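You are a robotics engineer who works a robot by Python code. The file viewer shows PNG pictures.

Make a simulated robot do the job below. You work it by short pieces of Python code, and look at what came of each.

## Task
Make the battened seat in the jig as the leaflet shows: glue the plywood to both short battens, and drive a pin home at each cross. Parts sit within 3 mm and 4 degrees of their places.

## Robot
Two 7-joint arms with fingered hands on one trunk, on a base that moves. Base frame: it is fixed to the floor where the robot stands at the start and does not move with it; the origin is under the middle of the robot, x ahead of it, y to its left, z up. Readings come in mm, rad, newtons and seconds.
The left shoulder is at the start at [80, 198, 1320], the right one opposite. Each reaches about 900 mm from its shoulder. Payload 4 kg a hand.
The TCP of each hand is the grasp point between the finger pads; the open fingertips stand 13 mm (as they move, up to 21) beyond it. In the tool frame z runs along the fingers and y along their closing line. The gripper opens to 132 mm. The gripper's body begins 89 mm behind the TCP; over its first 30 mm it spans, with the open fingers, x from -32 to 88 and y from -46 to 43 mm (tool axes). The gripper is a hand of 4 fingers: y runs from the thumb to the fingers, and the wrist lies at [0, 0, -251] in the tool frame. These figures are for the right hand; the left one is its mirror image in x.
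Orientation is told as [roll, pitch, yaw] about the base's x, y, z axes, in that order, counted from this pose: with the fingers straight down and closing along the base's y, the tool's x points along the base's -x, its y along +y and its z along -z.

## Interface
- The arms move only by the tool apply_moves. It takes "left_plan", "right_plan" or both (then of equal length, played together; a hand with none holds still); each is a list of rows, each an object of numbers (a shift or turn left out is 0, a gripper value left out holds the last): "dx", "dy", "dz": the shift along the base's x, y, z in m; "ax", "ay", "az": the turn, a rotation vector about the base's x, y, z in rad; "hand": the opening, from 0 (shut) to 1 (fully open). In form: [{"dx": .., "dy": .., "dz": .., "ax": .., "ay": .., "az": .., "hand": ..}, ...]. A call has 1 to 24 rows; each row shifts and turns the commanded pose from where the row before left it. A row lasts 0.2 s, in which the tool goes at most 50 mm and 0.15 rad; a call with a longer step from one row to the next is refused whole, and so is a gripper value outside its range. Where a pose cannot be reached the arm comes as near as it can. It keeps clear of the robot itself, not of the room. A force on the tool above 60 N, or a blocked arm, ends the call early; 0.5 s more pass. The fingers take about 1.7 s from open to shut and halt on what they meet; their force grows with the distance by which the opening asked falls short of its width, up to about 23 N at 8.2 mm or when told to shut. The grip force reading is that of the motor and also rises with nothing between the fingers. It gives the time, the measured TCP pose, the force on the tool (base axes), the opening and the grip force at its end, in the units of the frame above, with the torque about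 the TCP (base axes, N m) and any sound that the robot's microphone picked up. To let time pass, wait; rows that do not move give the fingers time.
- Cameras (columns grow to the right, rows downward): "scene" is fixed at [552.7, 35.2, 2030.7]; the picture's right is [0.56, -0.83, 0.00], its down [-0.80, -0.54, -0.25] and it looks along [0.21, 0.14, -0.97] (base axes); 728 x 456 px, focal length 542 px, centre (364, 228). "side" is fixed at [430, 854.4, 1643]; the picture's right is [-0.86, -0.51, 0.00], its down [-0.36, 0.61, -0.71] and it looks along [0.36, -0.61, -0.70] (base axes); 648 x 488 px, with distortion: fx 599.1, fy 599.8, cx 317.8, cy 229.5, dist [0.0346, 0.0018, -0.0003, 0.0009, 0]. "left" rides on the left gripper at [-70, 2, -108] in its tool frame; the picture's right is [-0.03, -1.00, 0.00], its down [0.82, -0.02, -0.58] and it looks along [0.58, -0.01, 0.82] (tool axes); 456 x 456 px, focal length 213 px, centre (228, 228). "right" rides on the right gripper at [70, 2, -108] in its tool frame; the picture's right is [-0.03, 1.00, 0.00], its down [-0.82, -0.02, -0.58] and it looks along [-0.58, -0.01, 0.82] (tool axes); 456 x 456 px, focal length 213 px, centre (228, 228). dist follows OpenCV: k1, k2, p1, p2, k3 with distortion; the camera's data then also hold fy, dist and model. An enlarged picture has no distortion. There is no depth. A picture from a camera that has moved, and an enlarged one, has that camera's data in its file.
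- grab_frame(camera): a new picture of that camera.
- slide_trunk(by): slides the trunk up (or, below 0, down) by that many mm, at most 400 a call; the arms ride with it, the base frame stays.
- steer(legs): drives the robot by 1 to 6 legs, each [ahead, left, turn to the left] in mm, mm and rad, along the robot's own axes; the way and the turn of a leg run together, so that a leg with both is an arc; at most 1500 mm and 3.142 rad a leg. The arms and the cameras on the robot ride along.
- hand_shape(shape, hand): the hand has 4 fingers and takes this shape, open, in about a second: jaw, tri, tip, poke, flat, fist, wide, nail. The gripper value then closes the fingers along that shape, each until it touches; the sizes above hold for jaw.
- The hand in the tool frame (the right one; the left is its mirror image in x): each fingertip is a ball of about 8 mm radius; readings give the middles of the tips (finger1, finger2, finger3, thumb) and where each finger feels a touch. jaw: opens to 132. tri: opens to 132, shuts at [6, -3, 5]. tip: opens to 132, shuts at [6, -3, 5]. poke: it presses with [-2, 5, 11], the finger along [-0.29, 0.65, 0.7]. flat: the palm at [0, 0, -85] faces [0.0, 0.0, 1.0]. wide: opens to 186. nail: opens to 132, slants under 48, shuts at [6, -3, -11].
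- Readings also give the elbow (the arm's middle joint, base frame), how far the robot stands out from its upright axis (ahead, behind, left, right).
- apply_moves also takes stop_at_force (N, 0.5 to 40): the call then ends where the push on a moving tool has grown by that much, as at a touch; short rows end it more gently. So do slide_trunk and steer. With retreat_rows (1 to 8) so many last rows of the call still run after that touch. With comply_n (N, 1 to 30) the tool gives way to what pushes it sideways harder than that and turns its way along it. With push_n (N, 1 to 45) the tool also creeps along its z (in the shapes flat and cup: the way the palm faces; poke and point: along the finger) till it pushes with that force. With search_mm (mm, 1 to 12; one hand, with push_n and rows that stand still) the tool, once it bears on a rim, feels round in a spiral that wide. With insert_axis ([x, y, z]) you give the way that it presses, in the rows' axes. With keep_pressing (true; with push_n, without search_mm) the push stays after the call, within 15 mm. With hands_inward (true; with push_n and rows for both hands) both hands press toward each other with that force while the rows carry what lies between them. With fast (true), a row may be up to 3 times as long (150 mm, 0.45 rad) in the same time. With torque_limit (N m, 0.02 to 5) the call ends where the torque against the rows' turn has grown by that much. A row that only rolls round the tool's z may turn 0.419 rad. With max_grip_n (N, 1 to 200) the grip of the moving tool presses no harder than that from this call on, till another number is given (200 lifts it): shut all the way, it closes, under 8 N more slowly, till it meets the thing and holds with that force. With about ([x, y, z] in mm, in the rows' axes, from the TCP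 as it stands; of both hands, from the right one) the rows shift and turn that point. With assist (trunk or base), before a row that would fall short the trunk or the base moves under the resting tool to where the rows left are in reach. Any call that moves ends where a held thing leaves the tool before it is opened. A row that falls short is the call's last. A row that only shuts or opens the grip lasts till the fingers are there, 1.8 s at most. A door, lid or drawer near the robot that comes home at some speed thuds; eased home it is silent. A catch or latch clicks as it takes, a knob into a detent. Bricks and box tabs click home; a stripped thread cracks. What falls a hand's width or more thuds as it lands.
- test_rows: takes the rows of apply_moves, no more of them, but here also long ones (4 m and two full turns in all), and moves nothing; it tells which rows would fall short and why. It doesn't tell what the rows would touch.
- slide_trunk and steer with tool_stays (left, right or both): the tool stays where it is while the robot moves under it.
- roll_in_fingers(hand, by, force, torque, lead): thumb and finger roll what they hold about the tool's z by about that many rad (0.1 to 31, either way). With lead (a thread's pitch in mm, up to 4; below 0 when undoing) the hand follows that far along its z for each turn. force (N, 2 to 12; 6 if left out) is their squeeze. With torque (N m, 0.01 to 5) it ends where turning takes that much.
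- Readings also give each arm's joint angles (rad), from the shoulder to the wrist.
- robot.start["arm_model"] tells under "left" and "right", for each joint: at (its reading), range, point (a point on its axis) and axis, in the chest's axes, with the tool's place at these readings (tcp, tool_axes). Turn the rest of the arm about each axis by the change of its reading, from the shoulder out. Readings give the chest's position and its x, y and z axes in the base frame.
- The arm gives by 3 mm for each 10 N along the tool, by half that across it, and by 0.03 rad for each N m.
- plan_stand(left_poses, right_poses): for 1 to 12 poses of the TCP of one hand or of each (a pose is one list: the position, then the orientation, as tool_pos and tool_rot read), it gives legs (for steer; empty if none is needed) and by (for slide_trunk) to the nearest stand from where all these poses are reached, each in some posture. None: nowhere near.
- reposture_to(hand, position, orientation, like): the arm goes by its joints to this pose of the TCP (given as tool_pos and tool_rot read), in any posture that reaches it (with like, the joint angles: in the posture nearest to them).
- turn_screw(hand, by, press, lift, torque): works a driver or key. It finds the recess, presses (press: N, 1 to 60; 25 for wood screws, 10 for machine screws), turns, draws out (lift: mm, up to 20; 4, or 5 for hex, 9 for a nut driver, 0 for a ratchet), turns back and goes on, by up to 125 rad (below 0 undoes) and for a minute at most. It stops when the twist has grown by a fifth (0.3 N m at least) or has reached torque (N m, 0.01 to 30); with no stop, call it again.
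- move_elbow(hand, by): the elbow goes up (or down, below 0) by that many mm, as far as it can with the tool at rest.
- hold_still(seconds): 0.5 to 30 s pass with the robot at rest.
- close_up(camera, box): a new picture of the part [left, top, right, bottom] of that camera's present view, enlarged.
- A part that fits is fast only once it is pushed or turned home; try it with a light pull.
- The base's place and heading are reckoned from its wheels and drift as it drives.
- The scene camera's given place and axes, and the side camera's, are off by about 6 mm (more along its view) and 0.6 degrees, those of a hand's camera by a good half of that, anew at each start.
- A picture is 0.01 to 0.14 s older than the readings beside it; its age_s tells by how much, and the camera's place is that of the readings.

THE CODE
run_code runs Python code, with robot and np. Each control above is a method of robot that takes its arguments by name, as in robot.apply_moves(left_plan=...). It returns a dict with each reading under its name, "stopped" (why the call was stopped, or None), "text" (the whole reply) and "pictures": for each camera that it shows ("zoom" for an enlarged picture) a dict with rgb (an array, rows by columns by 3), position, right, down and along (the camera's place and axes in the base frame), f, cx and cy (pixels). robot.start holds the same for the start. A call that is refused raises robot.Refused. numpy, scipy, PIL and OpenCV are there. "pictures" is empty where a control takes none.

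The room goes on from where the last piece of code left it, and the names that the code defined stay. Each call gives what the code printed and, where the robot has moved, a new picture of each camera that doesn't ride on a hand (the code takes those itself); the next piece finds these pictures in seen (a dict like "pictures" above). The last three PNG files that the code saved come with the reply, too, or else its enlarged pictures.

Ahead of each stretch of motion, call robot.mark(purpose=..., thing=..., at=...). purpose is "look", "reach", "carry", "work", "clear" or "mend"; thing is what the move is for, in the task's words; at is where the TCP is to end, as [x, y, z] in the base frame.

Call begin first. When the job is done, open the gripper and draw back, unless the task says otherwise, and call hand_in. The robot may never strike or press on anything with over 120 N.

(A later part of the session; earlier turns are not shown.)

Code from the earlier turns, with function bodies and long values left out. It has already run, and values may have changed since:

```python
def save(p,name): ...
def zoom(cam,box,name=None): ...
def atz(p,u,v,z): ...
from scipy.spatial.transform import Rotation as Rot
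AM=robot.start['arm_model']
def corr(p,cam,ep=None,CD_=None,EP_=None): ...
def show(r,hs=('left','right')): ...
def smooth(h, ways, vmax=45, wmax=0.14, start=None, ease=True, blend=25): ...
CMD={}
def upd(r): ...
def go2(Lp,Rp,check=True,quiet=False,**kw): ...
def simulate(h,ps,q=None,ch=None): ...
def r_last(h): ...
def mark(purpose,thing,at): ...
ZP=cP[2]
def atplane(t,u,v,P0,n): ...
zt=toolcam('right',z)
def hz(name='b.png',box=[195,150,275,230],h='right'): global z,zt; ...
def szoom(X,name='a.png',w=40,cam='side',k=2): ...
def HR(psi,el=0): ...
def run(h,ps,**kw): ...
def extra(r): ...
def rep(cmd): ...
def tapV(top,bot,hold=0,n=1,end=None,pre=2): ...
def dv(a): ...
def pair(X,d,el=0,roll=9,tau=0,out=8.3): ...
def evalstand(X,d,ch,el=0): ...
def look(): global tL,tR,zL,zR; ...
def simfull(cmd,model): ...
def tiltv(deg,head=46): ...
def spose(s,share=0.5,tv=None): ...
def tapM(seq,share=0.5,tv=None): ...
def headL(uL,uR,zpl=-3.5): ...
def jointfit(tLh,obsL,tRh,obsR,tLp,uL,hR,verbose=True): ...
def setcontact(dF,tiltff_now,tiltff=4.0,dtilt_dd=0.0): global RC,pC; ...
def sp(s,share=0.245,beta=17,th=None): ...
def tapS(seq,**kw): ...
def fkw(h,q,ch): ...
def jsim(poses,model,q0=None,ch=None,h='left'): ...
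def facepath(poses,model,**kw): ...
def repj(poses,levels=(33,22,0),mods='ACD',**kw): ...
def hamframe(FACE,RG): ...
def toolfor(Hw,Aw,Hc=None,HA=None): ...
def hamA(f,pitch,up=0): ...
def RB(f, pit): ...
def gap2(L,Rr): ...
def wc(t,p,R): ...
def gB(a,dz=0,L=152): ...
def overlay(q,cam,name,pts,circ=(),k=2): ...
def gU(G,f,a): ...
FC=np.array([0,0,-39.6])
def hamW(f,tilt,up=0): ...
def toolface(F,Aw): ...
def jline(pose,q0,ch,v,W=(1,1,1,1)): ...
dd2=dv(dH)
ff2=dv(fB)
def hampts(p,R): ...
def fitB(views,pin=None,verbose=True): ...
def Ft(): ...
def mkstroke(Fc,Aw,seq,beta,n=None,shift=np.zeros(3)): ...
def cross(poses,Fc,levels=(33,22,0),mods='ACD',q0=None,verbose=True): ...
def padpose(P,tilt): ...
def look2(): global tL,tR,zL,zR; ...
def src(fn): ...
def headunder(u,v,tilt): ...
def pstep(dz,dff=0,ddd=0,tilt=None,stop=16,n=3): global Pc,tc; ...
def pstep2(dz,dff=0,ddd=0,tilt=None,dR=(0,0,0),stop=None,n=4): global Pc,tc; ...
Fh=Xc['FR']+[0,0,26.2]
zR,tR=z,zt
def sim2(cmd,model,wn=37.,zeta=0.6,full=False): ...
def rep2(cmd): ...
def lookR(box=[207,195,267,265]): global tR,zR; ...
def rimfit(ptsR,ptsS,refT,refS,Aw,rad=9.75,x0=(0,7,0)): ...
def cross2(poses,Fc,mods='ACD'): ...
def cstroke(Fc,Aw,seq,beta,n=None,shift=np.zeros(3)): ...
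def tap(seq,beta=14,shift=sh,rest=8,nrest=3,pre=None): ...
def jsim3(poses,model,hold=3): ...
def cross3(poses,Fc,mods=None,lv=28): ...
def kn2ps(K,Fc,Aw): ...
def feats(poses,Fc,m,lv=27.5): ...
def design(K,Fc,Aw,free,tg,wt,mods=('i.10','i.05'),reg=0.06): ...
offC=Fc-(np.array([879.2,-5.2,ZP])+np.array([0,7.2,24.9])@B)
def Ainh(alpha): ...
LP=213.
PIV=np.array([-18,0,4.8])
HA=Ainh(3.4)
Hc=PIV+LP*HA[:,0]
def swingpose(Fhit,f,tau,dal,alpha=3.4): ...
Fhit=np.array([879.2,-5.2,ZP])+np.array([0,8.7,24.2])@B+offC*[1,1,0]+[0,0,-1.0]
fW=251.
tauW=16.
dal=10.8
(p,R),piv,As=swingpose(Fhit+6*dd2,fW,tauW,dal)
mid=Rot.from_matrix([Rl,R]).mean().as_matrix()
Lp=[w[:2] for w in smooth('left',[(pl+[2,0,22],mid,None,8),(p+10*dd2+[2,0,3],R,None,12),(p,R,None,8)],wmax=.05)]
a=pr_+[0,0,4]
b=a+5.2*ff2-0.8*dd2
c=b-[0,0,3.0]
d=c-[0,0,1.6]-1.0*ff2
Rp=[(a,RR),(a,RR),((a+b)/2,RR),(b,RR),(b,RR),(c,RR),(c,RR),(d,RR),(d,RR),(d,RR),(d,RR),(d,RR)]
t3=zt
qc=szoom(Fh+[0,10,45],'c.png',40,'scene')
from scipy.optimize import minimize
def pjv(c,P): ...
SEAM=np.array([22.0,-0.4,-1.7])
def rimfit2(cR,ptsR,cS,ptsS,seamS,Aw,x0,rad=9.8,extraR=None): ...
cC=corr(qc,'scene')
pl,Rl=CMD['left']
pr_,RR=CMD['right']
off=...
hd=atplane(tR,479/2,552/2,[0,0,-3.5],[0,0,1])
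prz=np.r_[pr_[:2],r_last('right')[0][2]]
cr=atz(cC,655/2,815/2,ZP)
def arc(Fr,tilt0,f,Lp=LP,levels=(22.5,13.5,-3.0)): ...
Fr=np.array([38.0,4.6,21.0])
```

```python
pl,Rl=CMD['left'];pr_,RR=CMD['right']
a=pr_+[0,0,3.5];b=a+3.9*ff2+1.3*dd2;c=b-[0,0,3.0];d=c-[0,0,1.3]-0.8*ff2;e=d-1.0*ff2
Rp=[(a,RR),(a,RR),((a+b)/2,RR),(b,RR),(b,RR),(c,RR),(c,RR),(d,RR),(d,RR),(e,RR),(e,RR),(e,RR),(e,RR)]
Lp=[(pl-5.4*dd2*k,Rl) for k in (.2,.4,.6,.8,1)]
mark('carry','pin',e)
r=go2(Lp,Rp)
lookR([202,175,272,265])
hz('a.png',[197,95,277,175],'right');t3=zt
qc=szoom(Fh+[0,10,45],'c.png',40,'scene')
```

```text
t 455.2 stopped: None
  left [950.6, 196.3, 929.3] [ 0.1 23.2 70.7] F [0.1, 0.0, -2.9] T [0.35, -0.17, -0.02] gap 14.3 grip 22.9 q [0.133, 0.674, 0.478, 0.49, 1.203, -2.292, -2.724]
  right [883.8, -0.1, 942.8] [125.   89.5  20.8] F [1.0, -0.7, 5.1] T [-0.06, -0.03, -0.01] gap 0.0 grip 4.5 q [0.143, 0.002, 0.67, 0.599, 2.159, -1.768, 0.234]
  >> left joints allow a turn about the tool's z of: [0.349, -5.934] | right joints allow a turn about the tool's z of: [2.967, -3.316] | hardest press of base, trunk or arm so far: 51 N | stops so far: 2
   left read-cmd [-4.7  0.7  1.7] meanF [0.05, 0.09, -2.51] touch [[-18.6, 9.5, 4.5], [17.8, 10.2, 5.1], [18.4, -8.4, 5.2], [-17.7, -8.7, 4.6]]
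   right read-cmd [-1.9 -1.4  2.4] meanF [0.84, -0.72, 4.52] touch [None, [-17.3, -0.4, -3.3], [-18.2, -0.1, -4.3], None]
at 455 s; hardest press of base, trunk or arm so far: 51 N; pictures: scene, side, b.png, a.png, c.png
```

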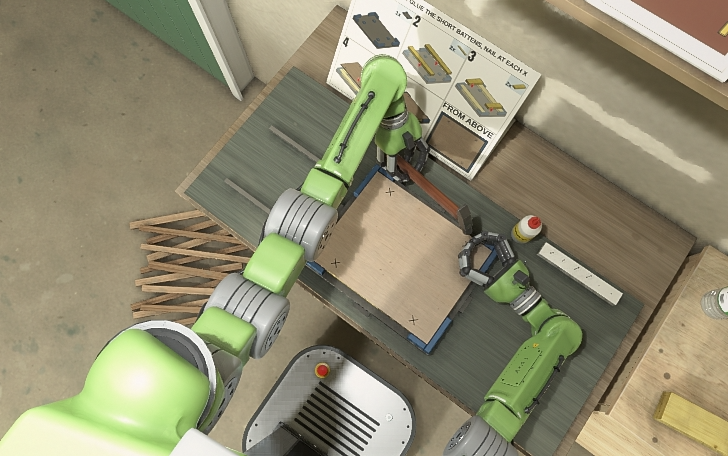

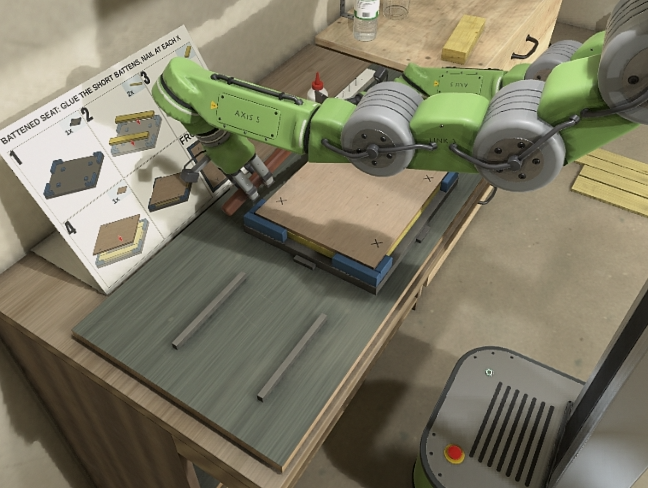

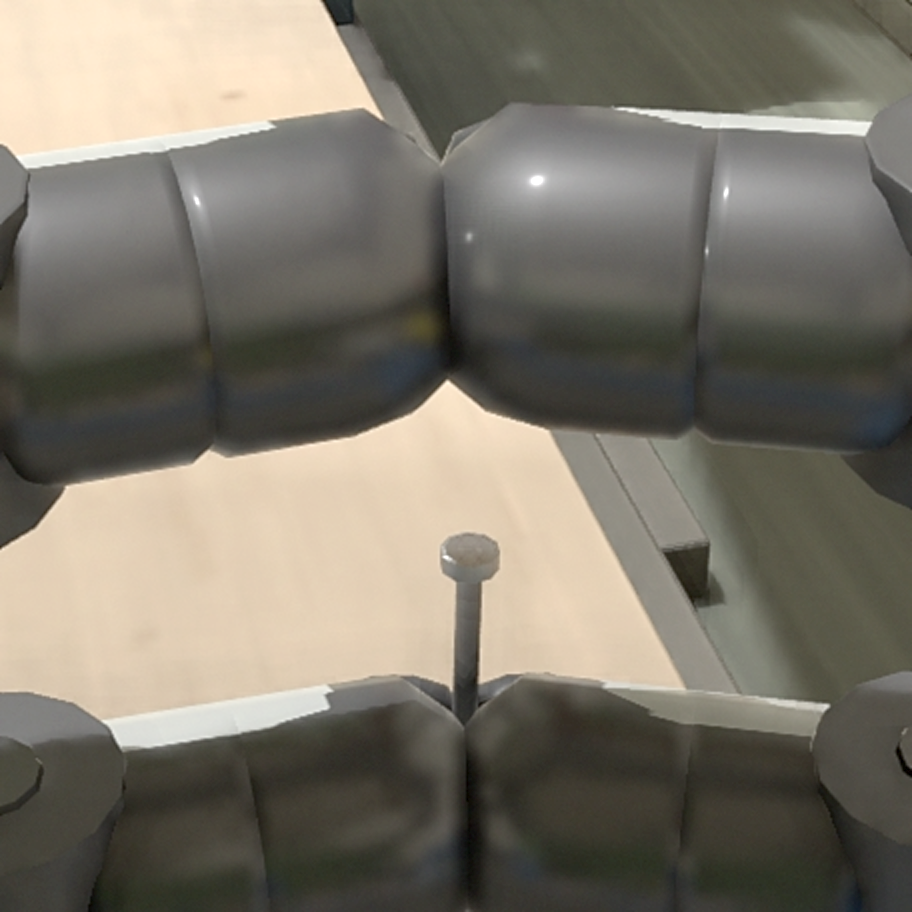

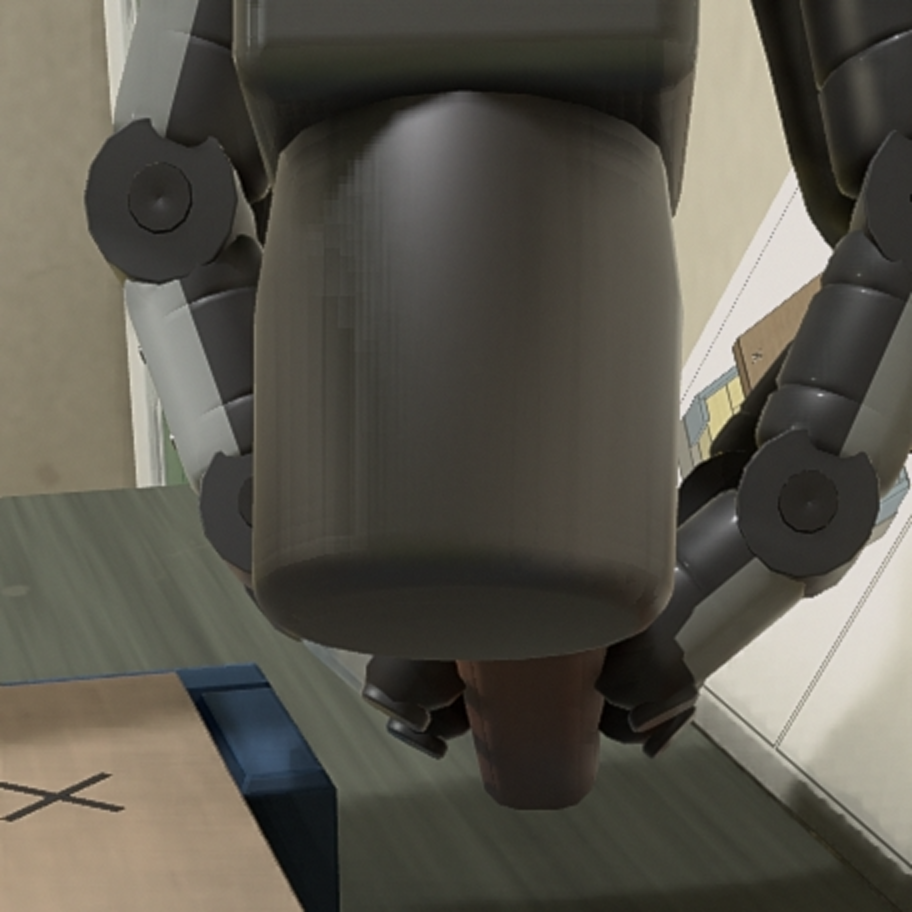

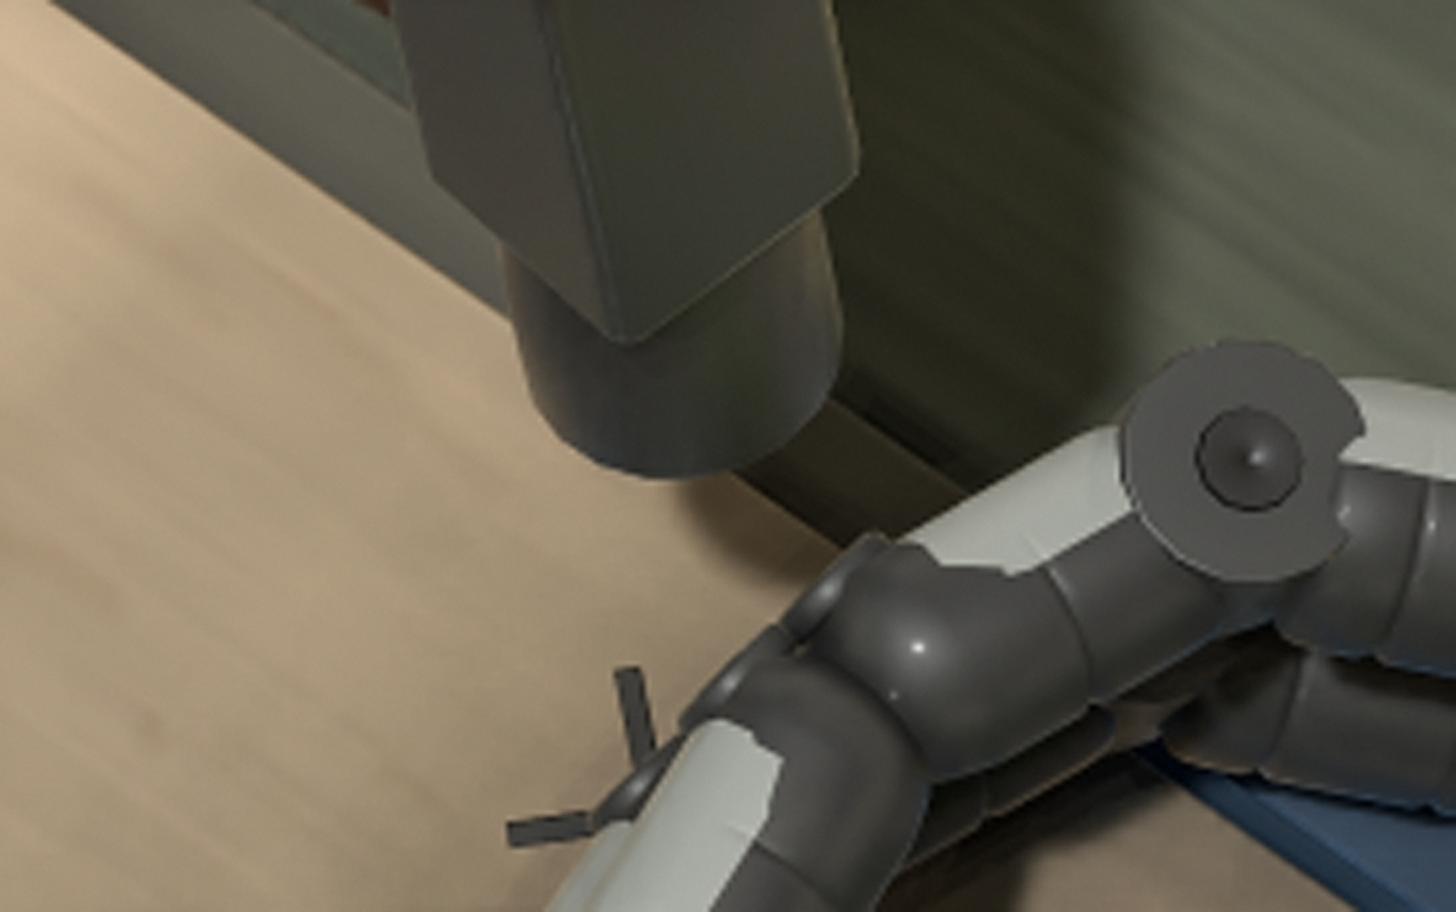

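```python
cC=corr(qc,'scene');pl,Rl=CMD['left'];pr_,RR=CMD['right']
Fr,off=rimfit2(t3,[(253,590),(290,632),(380,655),(470,660),(560,654),(630,636),(674,590)],cC,[(532,400),(575,452),(635,477),(705,476),(775,450),(825,402)],(783,627),hamW(fW,0,-(tauW+dal+1)),(37,2,14),rad=9.8)
print(rimfit2(t3,[(253,590),(674,590),(470,660)],cC,[(705,476),(775,450),(825,402),(532,400)],(783,627),hamW(fW,0,-(tauW+dal+1)),(37,2,14),rad=10.0)[0])
hd=atplane(tR,470/2,550/2,[0,0,-3.5],[0,0,1]);print('head',hd.round(2))
prz=np.r_[pr_[:2],r_last('right')[0][2]];cr=atz(cC,655/2,815/2,ZP);print('cross in right tool',(RR.T@(cr-off-prz)).round(1))
for Lp_ in (195,213): print(Lp_,arc(Fr,tauW+dal+1,fW,Lp_).round(2))
```

```text
face centre in right tool [37.45  1.95 14.44] res [7.2 1.2 2.6 2.7 2.1 0.2 2.9 2.9 3.4 2.7 2.1 0.5 1.4] off [-3.3 -0.1  0. ]
face centre in right tool [37.59  1.88 14.49] res [3.7 0.6 3.7 2.8 1.1 0.7 4.2] off [-3.3 -0.1  0. ]
[37.59197732  1.87599587 14.48692668]
head [-3.83  1.23 -3.5 ]
cross in right tool [-29.3   0.1  -3.1]
195 [[22.5   0.94  1.56 22.28]
 [13.5  -0.66  1.43 19.77]
 [-3.   -2.54  1.29 15.2 ]]
213 [[22.5   0.55  1.52 22.69]
 [13.5  -1.27  1.38 20.36]
 [-3.   -3.63  1.19 16.14]]
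at 455 s; hardest press of base, trunk or arm so far: 51 N; pictures: none, as the robot has not moved
```

```python
mark('work','pin',CMD['left'][0])
r=robot.apply_moves(left_plan=[{'hand':0.110},{},{}]);upd(r);show(r);print(r['left_fingertips'],r.get('left_touch'),r.get('left_mean force'),r.get('right_mean force'),r.get('right_touch'),extra(r))
lookR([202,175,272,265])
qs=szoom(np.array([945,180,925.]),'a.png',130,'side')
qc=szoom(Fh+[0,10,45],'c.png',40,'scene')
```

```text
t 456.3 stopped: None
  left [950.0, 195.2, 928.9] [-0.2 23.5 70.6] F [0.1, 0.2, -1.0] T [0.02, -0.01, -0.04] gap 16.7 grip 0.1 q [0.133, 0.67, 0.476, 0.494, 1.206, -2.286, -2.73]
  right [883.3, -0.1, 942.3] [125.9  89.5  21.7] F [1.0, -0.9, 3.8] T [-0.02, -0.04, 0.0] gap 0.0 grip 5.5 q [0.143, 0.002, 0.67, 0.599, 2.157, -1.77, 0.236]
  >> left joints allow a turn about the tool's z of: [0.349, -5.934] | hardest press of base, trunk or arm so far: 51 N | stops so far: 2
[[-18.2, 16.1, 5.3], [17.7, 17.1, 5.4], [18.2, -15.0, 5.2], [-17.8, -15.3, 4.4]] [[-18.1, 9.7, 4.8], [17.8, 9.8, 4.8], [18.1, -8.0, 4.6], [-17.7, -7.3, 4.6]] [0.04, 0.34, -1.4] [0.52, -0.58, 3.6] [None, [-18.4, 0.0, -5.3], [-19.7, 0.2, -5.3], None] ['t: 456.3', 'hardest press of base, trunk or arm so far: 51 N', 'stops so far: 2']
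at 456 s; hardest press of base, trunk or arm so far: 51 N; pictures: scene, side, b.png, a.png, c.png
```

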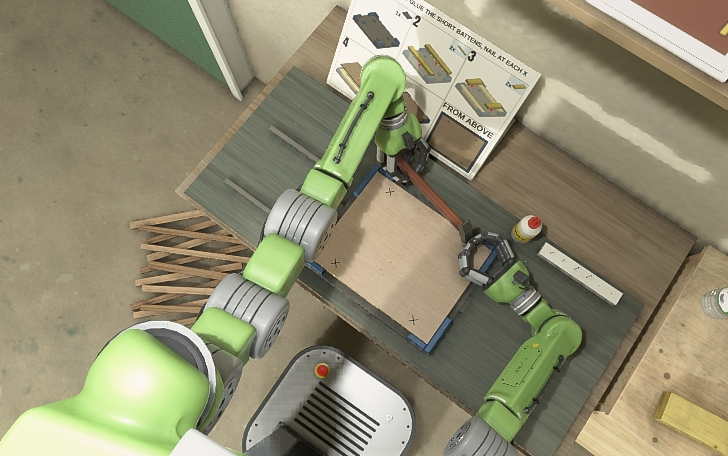

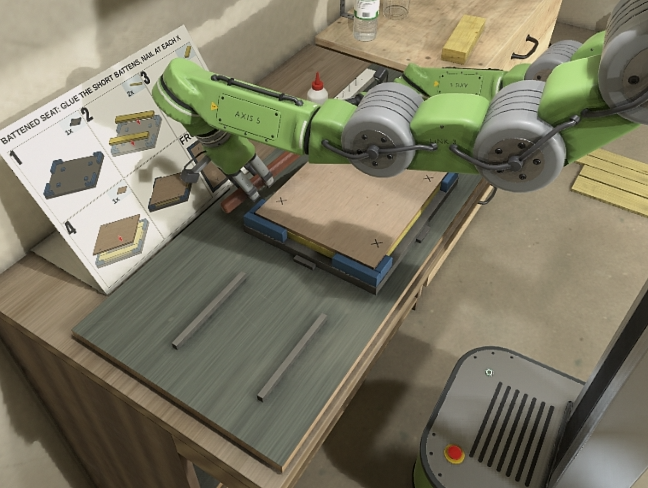

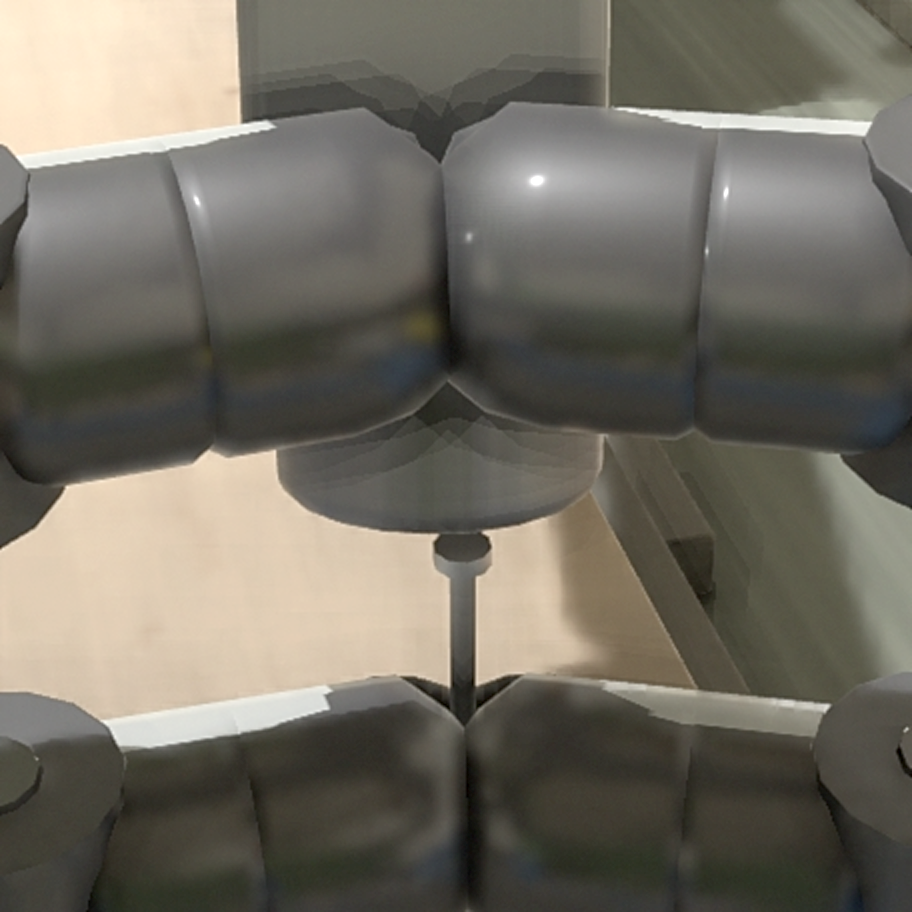

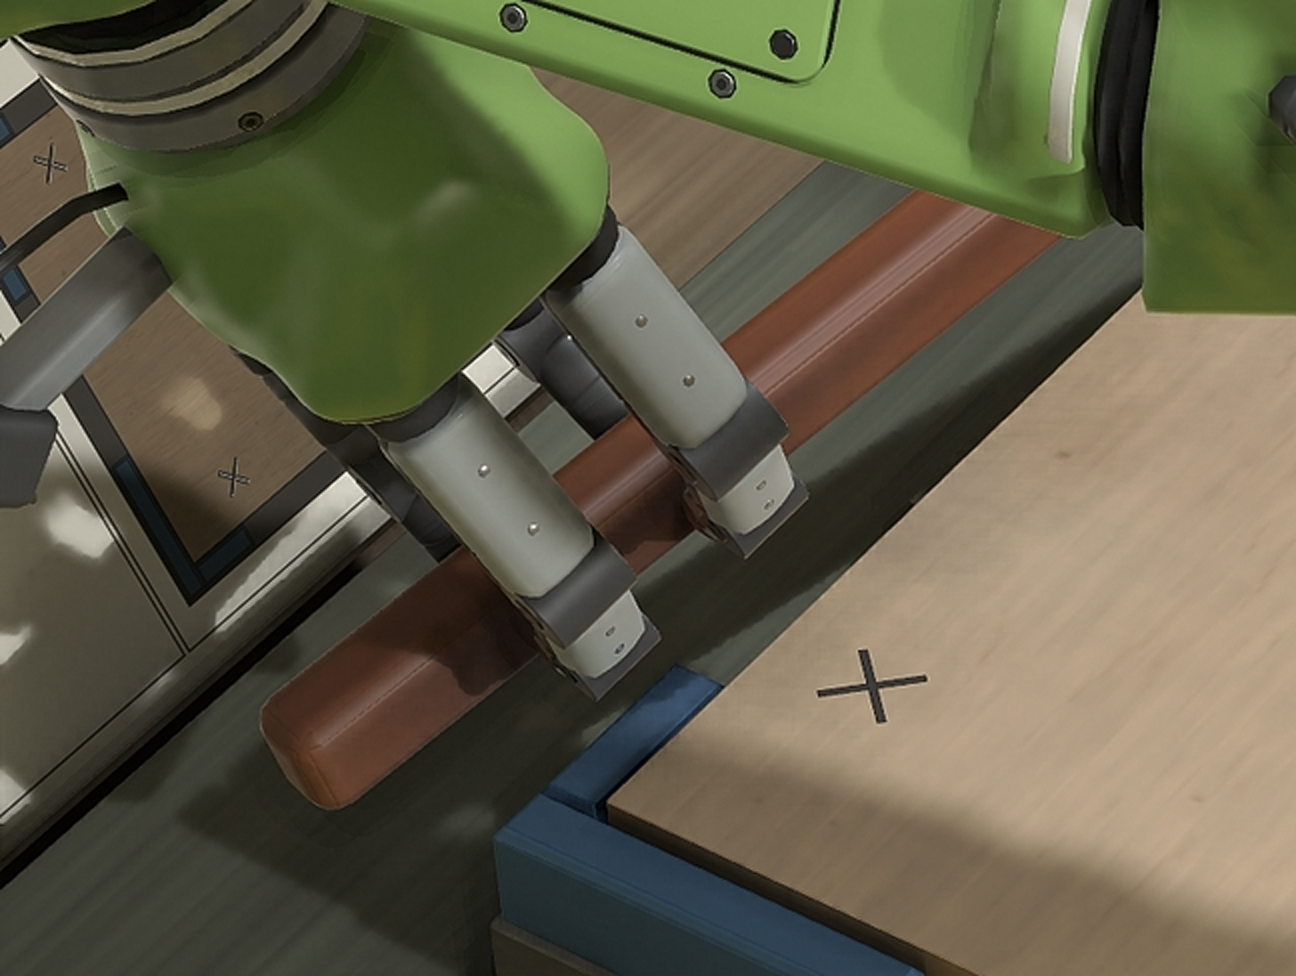

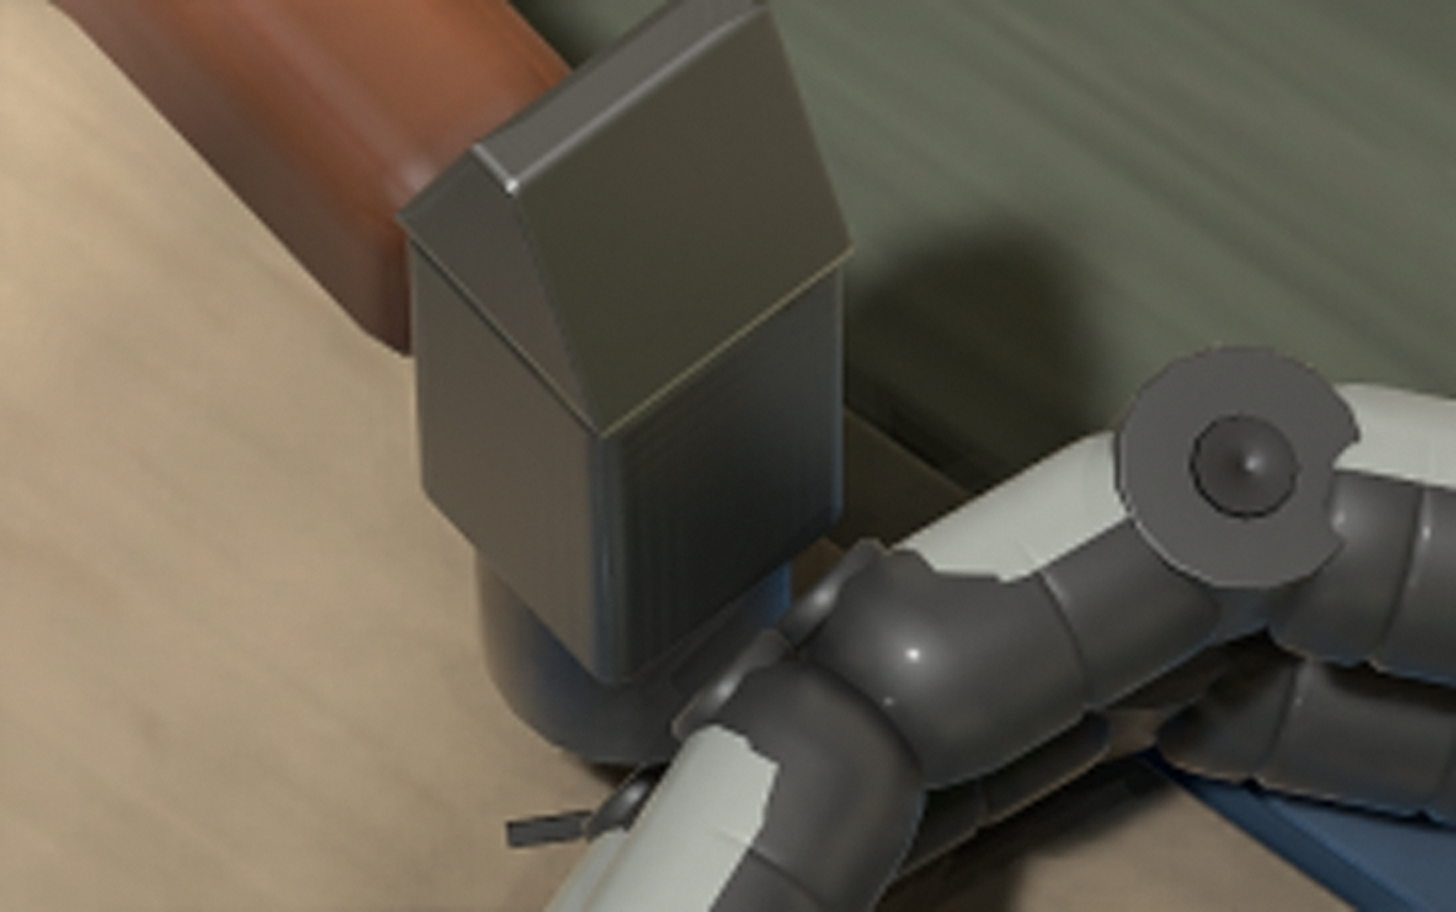

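```python
pr_,RR=CMD['right']
mark('work','pin',pr_+1.8*ff2)
r=run('right',[(pr_+k*ff2,RR) for k in (0.9,1.8,1.8,1.8,1.8,1.8)]);print(r['left_mean force'])
lookR([202,175,272,265])
qc=szoom(Fh+[0,10,45],'c.png',40,'scene')
```

```text
t 458.0 stopped: None
  right [884.2, -0.2, 942.3] [131.5  89.6  27.4] F [-1.5, -0.5, 3.1] T [-0.04, 0.04, 0.01] gap 0.0 grip 5.2 q [0.143, 0.009, 0.667, 0.593, 2.157, -1.77, 0.236]
  >> right joints allow a turn about the tool's z of: [2.967, -3.316] | hardest press of base, trunk or arm so far: 51 N | stops so far: 2
 tips [[18.0, 5.2, -10.3], [-18.5, 6.1, -10.9], [-18.0, -5.5, -11.0], [18.5, -6.2, -11.0]] touch [None, [-17.7, 0.3, -4.7], [-20.7, 0.1, -5.6], None] meanF [-1.65, -0.83, 2.99]
[0.53, 0.93, 0.18]
at 458 s; hardest press of base, trunk or arm so far: 51 N; pictures: scene, side, b.png, c.png
```

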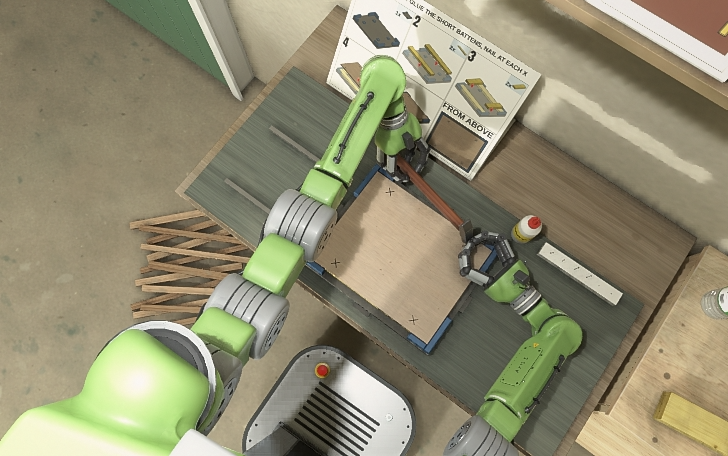

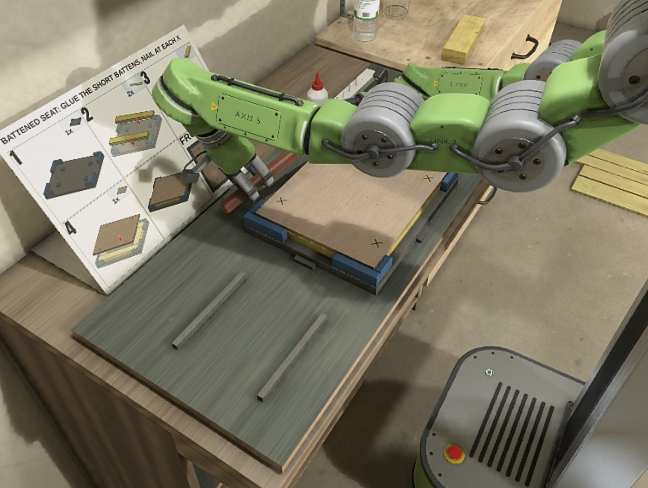

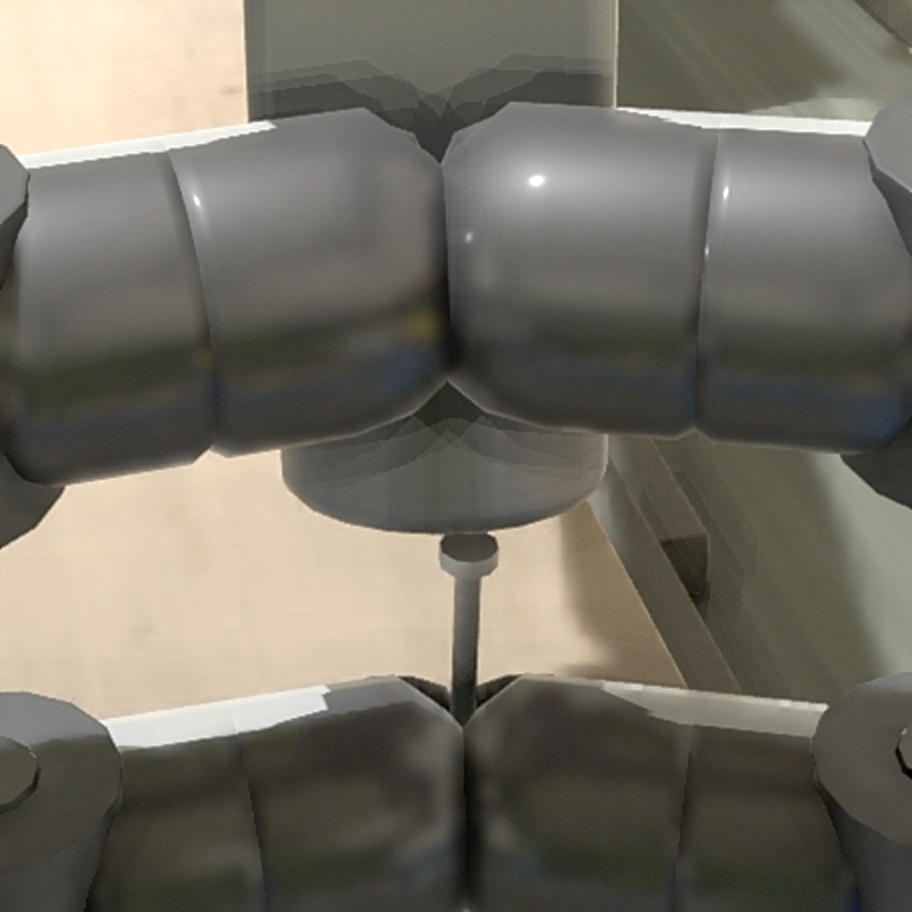

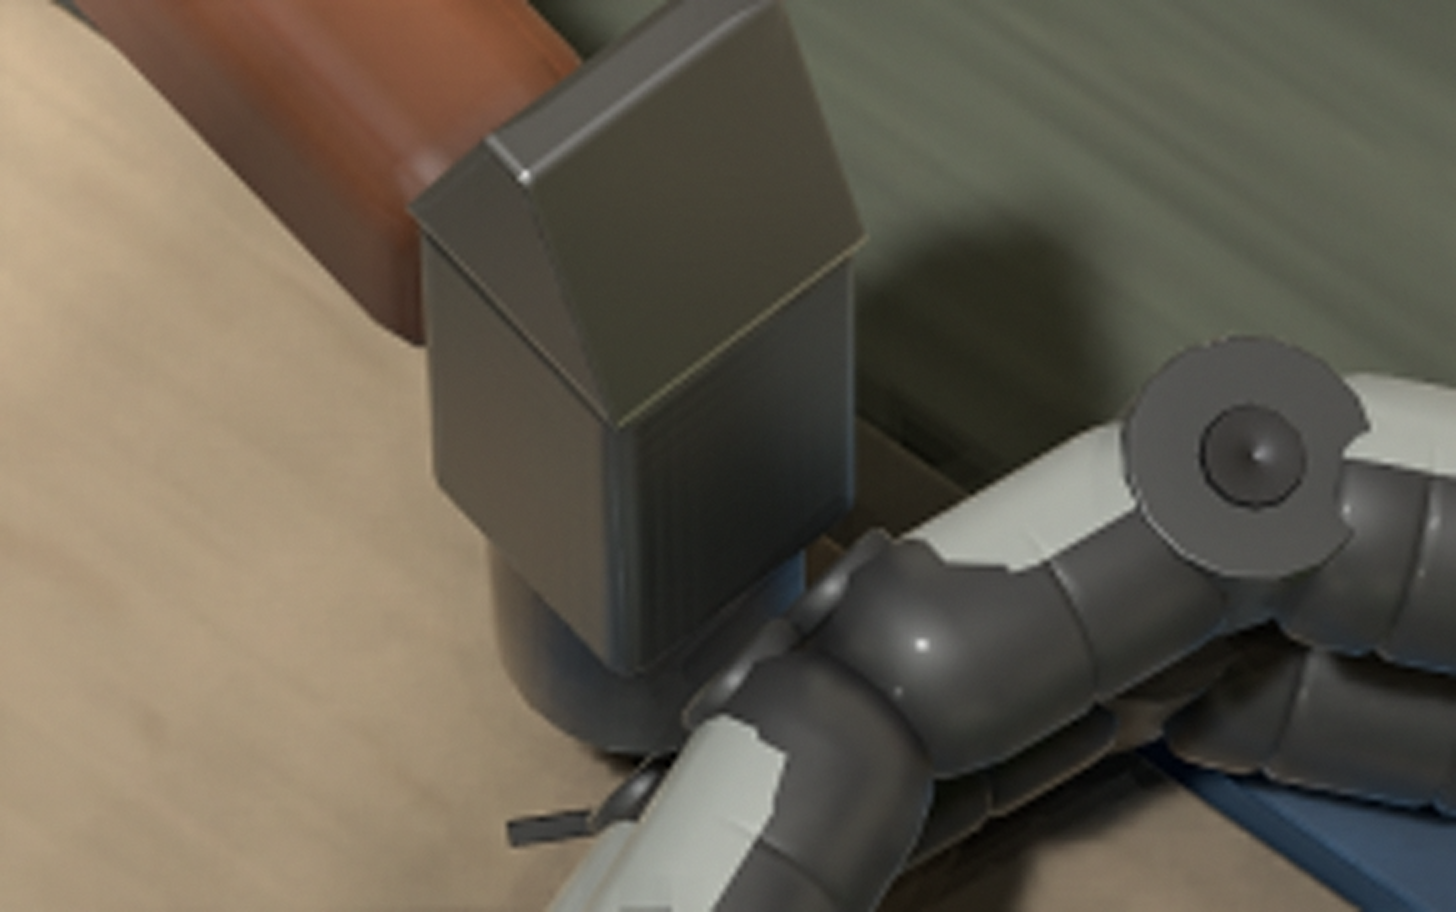

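```python
def HL(psi,el=0):
    R=HR(psi,el);return R@np.diag([-1.,-1,1])
HA=Ainh(-11.0);Hc=PIV+LP*HA[:,0]
pl,Rl=CMD['left'];print('face by model with sag',(pl+Rl@Ft()-offC).round(1))
offL2=offC*[1,1,0]+[0,0,-1.0]
FS=np.array([963,112,870.5+1.1])+offL2
ways=[(pl+4*dd2+[0,0,18],Rl,None,7),toolface(np.array([905,60,942.])+offL2,hamW(256,0,-11))+(None,18),toolface(np.array([960,108,925.])+offL2,hamW(268,0,-7))+(None,18),toolface(FS+[0,0,8],hamW(270,0,-4.5))+(None,14)]
ps=smooth('left',ways,wmax=.08);Q,E,M=simulate('left',ps);print(len(ps),Q[-1].round(2),E.max().round(1),M.min().round())
for a,b,_ in ps: print((a+b@Ft()-offL2).round(),(a+b@(Hc+HA@[-267,0,-10])-offL2).round(),(a+b@[-18,27,-12]-offL2).round(),(a+b@[18,14,5]-offL2).round(),(a+b@[-18,-68,-45]-offL2).round())
for psi in (256,265,275):
  for el in (0,6):
    R=HL(psi,el);p=Fh-R@np.array([26,12,-11.8])
    q0=Q[-1];path=smooth('left',[(np.array([900,200,1020.]),Rot.from_matrix([ps[-1][1],R]).mean().as_matrix()),(p,R)],start=ps[-1][:2])
    Q2,E2,M2=simulate('left',path,q=q0);print(psi,el,p.round(),Q2[-1].round(2),E2.max().round(1),M2.min().round())
print(AM['left']['lo'],AM['left']['hi'])
```

```text
face by model with sag [881.2   3.  921.3]
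13 [ 0.29  0.79  0.29  0.51  0.96 -2.06 -2.73] 0.0 224.0
[881.   4. 927.] [968. 256. 899.] [928. 224. 936.] [928. 182. 934.] [1023.  205.  966.]
[882.   5. 934.] [969. 258. 905.] [929. 225. 942.] [928. 183. 941.] [1023.  206.  973.]
[882.   7. 940.] [969. 260. 912.] [929. 227. 949.] [929. 185. 947.] [1023.  209.  979.]
[887.  19. 942.] [969. 273. 915.] [930. 239. 952.] [930. 197. 950.] [1024.  222.  982.]
[894.  34. 942.] [969. 291. 917.] [931. 256. 953.] [932. 214. 951.] [1026.  241.  984.]
[901.  50. 942.] [970. 309. 919.] [932. 273. 955.] [934. 231. 953.] [1027.  260.  985.]
[912.  65. 940.] [970. 327. 920.] [934. 289. 956.] [938. 247. 953.] [1029.  280.  986.]
[929.  80. 934.] [970. 345. 921.] [936. 304. 955.] [943. 263. 952.] [1032.  301.  986.]
[947.  96. 929.] [970. 363. 921.] [939. 319. 955.] [948. 279. 950.] [1034.  322.  986.]
[960. 108. 920.] [969. 376. 918.] [940. 330. 950.] [952. 290. 945.] [1035.  337.  982.]
[961. 110. 904.] [966. 378. 906.] [939. 331. 938.] [951. 291. 932.] [1034.  339.  969.]
[962. 111. 888.] [964. 380. 894.] [937. 332. 925.] [950. 292. 918.] [1032.  340.  957.]
[963. 112. 880.] [963. 380. 888.] [936. 332. 919.] [949. 293. 912.] [1031.  341.  950.]
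256 0 [866. -13. 966.] [ 0.04  0.91 -0.19  0.37  2.28 -2.32  0.35] 63.4 229.0
256 6 [865. -16. 964.] [ 0.04  0.69 -0.04  0.67  2.23 -2.3   0.54] 44.4 226.0
265 0 [867. -15. 966.] [ 0.05  1.21 -0.44  0.04  2.19 -2.11 -0.04] 57.9 229.0
265 6 [867. -18. 964.] [ 0.05  0.63 -0.31  1.13  2.17 -2.1   0.58] 40.3 219.0
275 0 [869. -17. 966.] [ 0.05  0.72 -0.44  2.56  2.72 -2.85 -2.99] 388.8 152.0
275 6 [870. -20. 964.] [ 0.02  0.7  -0.4   2.56  2.69 -2.85 -2.99] 386.0 155.0
[-1.8675  -1.15192 -0.45379  0.03491 -2.86234 -2.86234 -3.00197] [1.8675  2.16421 1.65806 2.56563 2.86234 2.86234 3.00197]
at 458 s; hardest press of base, trunk or arm so far: 51 N; pictures: none, as the robot has not moved
```

```python
import inspect,linecache
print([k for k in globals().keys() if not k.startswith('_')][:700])
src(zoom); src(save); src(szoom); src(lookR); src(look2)
r=robot.grab_frame(camera='scene'); save(r['pictures']['scene'],'a_scene.png') if False else None
from PIL import Image
Image.fromarray(r['pictures']['scene']['rgb']).resize((1456,912)).save('a_scene.png')
r=robot.grab_frame(camera='side')
Image.fromarray(r['pictures']['side']['rgb']).resize((1296,976)).save('a_side.png')
```

```text
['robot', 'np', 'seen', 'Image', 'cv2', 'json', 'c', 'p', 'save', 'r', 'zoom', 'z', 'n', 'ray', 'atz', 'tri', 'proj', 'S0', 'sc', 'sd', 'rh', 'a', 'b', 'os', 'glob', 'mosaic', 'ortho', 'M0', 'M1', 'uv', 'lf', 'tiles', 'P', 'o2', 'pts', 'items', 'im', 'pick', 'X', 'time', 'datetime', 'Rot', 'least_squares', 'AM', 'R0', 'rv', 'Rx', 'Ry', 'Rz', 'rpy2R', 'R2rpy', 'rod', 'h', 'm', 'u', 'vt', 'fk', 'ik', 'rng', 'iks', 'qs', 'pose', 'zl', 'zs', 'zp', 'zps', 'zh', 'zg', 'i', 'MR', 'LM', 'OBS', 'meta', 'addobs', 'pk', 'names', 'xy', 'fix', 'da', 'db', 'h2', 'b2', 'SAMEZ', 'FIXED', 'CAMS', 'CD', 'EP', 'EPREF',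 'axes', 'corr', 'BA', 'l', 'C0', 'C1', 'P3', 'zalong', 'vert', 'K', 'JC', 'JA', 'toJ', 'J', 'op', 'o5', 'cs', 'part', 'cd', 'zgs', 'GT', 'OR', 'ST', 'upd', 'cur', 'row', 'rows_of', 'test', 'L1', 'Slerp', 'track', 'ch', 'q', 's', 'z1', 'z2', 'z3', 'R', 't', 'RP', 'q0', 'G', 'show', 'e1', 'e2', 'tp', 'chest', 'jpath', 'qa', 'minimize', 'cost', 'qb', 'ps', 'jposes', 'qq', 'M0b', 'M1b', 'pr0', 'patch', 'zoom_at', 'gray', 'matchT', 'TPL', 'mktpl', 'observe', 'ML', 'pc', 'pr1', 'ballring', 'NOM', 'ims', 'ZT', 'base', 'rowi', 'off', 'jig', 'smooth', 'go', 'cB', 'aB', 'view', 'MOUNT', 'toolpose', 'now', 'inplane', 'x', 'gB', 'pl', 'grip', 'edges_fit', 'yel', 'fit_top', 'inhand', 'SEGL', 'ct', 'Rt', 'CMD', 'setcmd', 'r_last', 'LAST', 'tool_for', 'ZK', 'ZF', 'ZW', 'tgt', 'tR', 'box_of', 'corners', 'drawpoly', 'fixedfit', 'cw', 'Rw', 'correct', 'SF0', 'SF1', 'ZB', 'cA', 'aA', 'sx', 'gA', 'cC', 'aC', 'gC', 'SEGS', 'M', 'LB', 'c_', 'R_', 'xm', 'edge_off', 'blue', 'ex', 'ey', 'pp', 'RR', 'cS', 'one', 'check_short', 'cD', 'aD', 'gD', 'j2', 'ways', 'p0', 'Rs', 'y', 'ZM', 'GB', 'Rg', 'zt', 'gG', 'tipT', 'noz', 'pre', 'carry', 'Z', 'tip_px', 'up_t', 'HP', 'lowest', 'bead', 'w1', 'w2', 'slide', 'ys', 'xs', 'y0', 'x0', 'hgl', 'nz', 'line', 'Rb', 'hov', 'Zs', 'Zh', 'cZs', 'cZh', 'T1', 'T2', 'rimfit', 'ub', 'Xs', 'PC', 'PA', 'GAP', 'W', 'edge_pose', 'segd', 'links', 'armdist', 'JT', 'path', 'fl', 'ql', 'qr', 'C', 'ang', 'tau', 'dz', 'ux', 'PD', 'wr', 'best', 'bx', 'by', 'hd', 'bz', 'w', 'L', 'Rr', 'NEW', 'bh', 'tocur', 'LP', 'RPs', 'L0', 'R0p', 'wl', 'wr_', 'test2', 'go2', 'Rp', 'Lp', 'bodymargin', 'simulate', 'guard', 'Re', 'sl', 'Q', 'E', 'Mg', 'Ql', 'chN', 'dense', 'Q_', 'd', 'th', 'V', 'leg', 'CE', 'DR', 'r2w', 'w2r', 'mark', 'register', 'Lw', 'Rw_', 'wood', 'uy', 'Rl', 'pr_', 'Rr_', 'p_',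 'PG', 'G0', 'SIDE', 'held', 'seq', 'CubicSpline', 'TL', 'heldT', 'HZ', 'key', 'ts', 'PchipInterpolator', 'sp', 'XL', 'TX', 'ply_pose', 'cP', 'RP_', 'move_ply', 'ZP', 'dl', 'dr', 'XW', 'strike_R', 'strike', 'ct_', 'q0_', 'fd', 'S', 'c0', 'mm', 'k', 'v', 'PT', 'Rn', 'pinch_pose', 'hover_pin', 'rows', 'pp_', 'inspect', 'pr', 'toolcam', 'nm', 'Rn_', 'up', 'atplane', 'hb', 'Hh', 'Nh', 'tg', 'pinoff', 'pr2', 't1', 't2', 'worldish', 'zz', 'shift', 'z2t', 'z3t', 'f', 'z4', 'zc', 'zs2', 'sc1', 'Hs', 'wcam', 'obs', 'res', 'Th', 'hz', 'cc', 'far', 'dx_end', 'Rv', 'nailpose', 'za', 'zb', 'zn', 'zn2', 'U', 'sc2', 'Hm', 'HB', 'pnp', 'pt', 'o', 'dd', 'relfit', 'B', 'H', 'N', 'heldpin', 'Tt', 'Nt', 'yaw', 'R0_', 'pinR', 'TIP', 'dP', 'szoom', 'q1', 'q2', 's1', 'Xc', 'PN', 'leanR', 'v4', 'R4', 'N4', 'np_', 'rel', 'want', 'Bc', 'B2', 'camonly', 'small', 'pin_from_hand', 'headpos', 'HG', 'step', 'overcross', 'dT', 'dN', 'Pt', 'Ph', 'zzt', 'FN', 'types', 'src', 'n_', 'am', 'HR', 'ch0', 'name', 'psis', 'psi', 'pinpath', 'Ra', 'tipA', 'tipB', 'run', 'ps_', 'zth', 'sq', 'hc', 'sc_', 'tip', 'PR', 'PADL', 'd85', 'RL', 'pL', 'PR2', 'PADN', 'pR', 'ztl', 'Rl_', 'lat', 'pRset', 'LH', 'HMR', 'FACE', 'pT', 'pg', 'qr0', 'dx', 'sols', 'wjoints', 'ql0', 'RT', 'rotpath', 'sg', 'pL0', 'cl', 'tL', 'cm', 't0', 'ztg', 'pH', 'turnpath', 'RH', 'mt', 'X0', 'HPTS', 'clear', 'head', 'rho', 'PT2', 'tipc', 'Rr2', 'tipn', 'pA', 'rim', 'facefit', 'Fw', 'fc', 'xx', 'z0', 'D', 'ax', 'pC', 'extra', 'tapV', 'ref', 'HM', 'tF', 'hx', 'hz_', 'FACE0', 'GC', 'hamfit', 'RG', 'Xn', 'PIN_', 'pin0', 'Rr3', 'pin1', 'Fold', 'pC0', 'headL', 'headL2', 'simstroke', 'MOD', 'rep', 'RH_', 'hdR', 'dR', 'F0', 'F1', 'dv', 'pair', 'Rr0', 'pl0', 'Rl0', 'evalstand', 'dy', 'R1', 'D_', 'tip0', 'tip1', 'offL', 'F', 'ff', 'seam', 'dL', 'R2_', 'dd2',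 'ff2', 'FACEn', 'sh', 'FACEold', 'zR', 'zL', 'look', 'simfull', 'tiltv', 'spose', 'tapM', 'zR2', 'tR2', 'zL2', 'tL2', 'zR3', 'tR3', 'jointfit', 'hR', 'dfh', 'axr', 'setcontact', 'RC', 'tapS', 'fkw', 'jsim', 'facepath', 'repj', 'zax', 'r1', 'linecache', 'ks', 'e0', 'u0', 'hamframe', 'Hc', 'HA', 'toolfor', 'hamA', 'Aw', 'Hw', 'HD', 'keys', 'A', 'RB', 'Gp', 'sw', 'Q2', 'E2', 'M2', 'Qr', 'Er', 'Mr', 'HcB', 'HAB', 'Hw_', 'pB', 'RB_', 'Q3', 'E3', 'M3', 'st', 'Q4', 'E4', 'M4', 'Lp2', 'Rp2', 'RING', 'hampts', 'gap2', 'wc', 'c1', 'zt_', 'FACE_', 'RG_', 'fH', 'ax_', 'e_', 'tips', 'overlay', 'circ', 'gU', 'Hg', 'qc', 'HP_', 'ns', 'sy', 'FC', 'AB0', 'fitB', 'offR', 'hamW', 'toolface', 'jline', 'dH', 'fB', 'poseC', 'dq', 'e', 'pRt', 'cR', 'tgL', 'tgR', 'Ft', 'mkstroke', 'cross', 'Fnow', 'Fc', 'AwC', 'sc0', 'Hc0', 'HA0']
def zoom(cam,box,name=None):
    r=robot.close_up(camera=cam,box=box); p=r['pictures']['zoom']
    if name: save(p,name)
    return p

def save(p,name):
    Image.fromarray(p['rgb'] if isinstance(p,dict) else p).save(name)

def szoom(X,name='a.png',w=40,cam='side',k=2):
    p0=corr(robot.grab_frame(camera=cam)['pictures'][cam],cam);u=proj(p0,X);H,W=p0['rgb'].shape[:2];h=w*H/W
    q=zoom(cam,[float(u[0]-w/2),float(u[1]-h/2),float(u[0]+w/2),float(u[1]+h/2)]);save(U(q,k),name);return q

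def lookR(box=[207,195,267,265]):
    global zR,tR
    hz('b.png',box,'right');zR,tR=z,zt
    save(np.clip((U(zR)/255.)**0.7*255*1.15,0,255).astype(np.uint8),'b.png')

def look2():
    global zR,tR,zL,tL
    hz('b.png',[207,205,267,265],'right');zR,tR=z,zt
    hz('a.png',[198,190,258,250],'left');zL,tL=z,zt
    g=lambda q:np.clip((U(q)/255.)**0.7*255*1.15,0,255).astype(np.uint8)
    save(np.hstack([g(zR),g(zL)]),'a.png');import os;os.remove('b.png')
at 458 s; hardest press of base, trunk or arm so far: 51 N; pictures: a_scene.png, a_side.png
```

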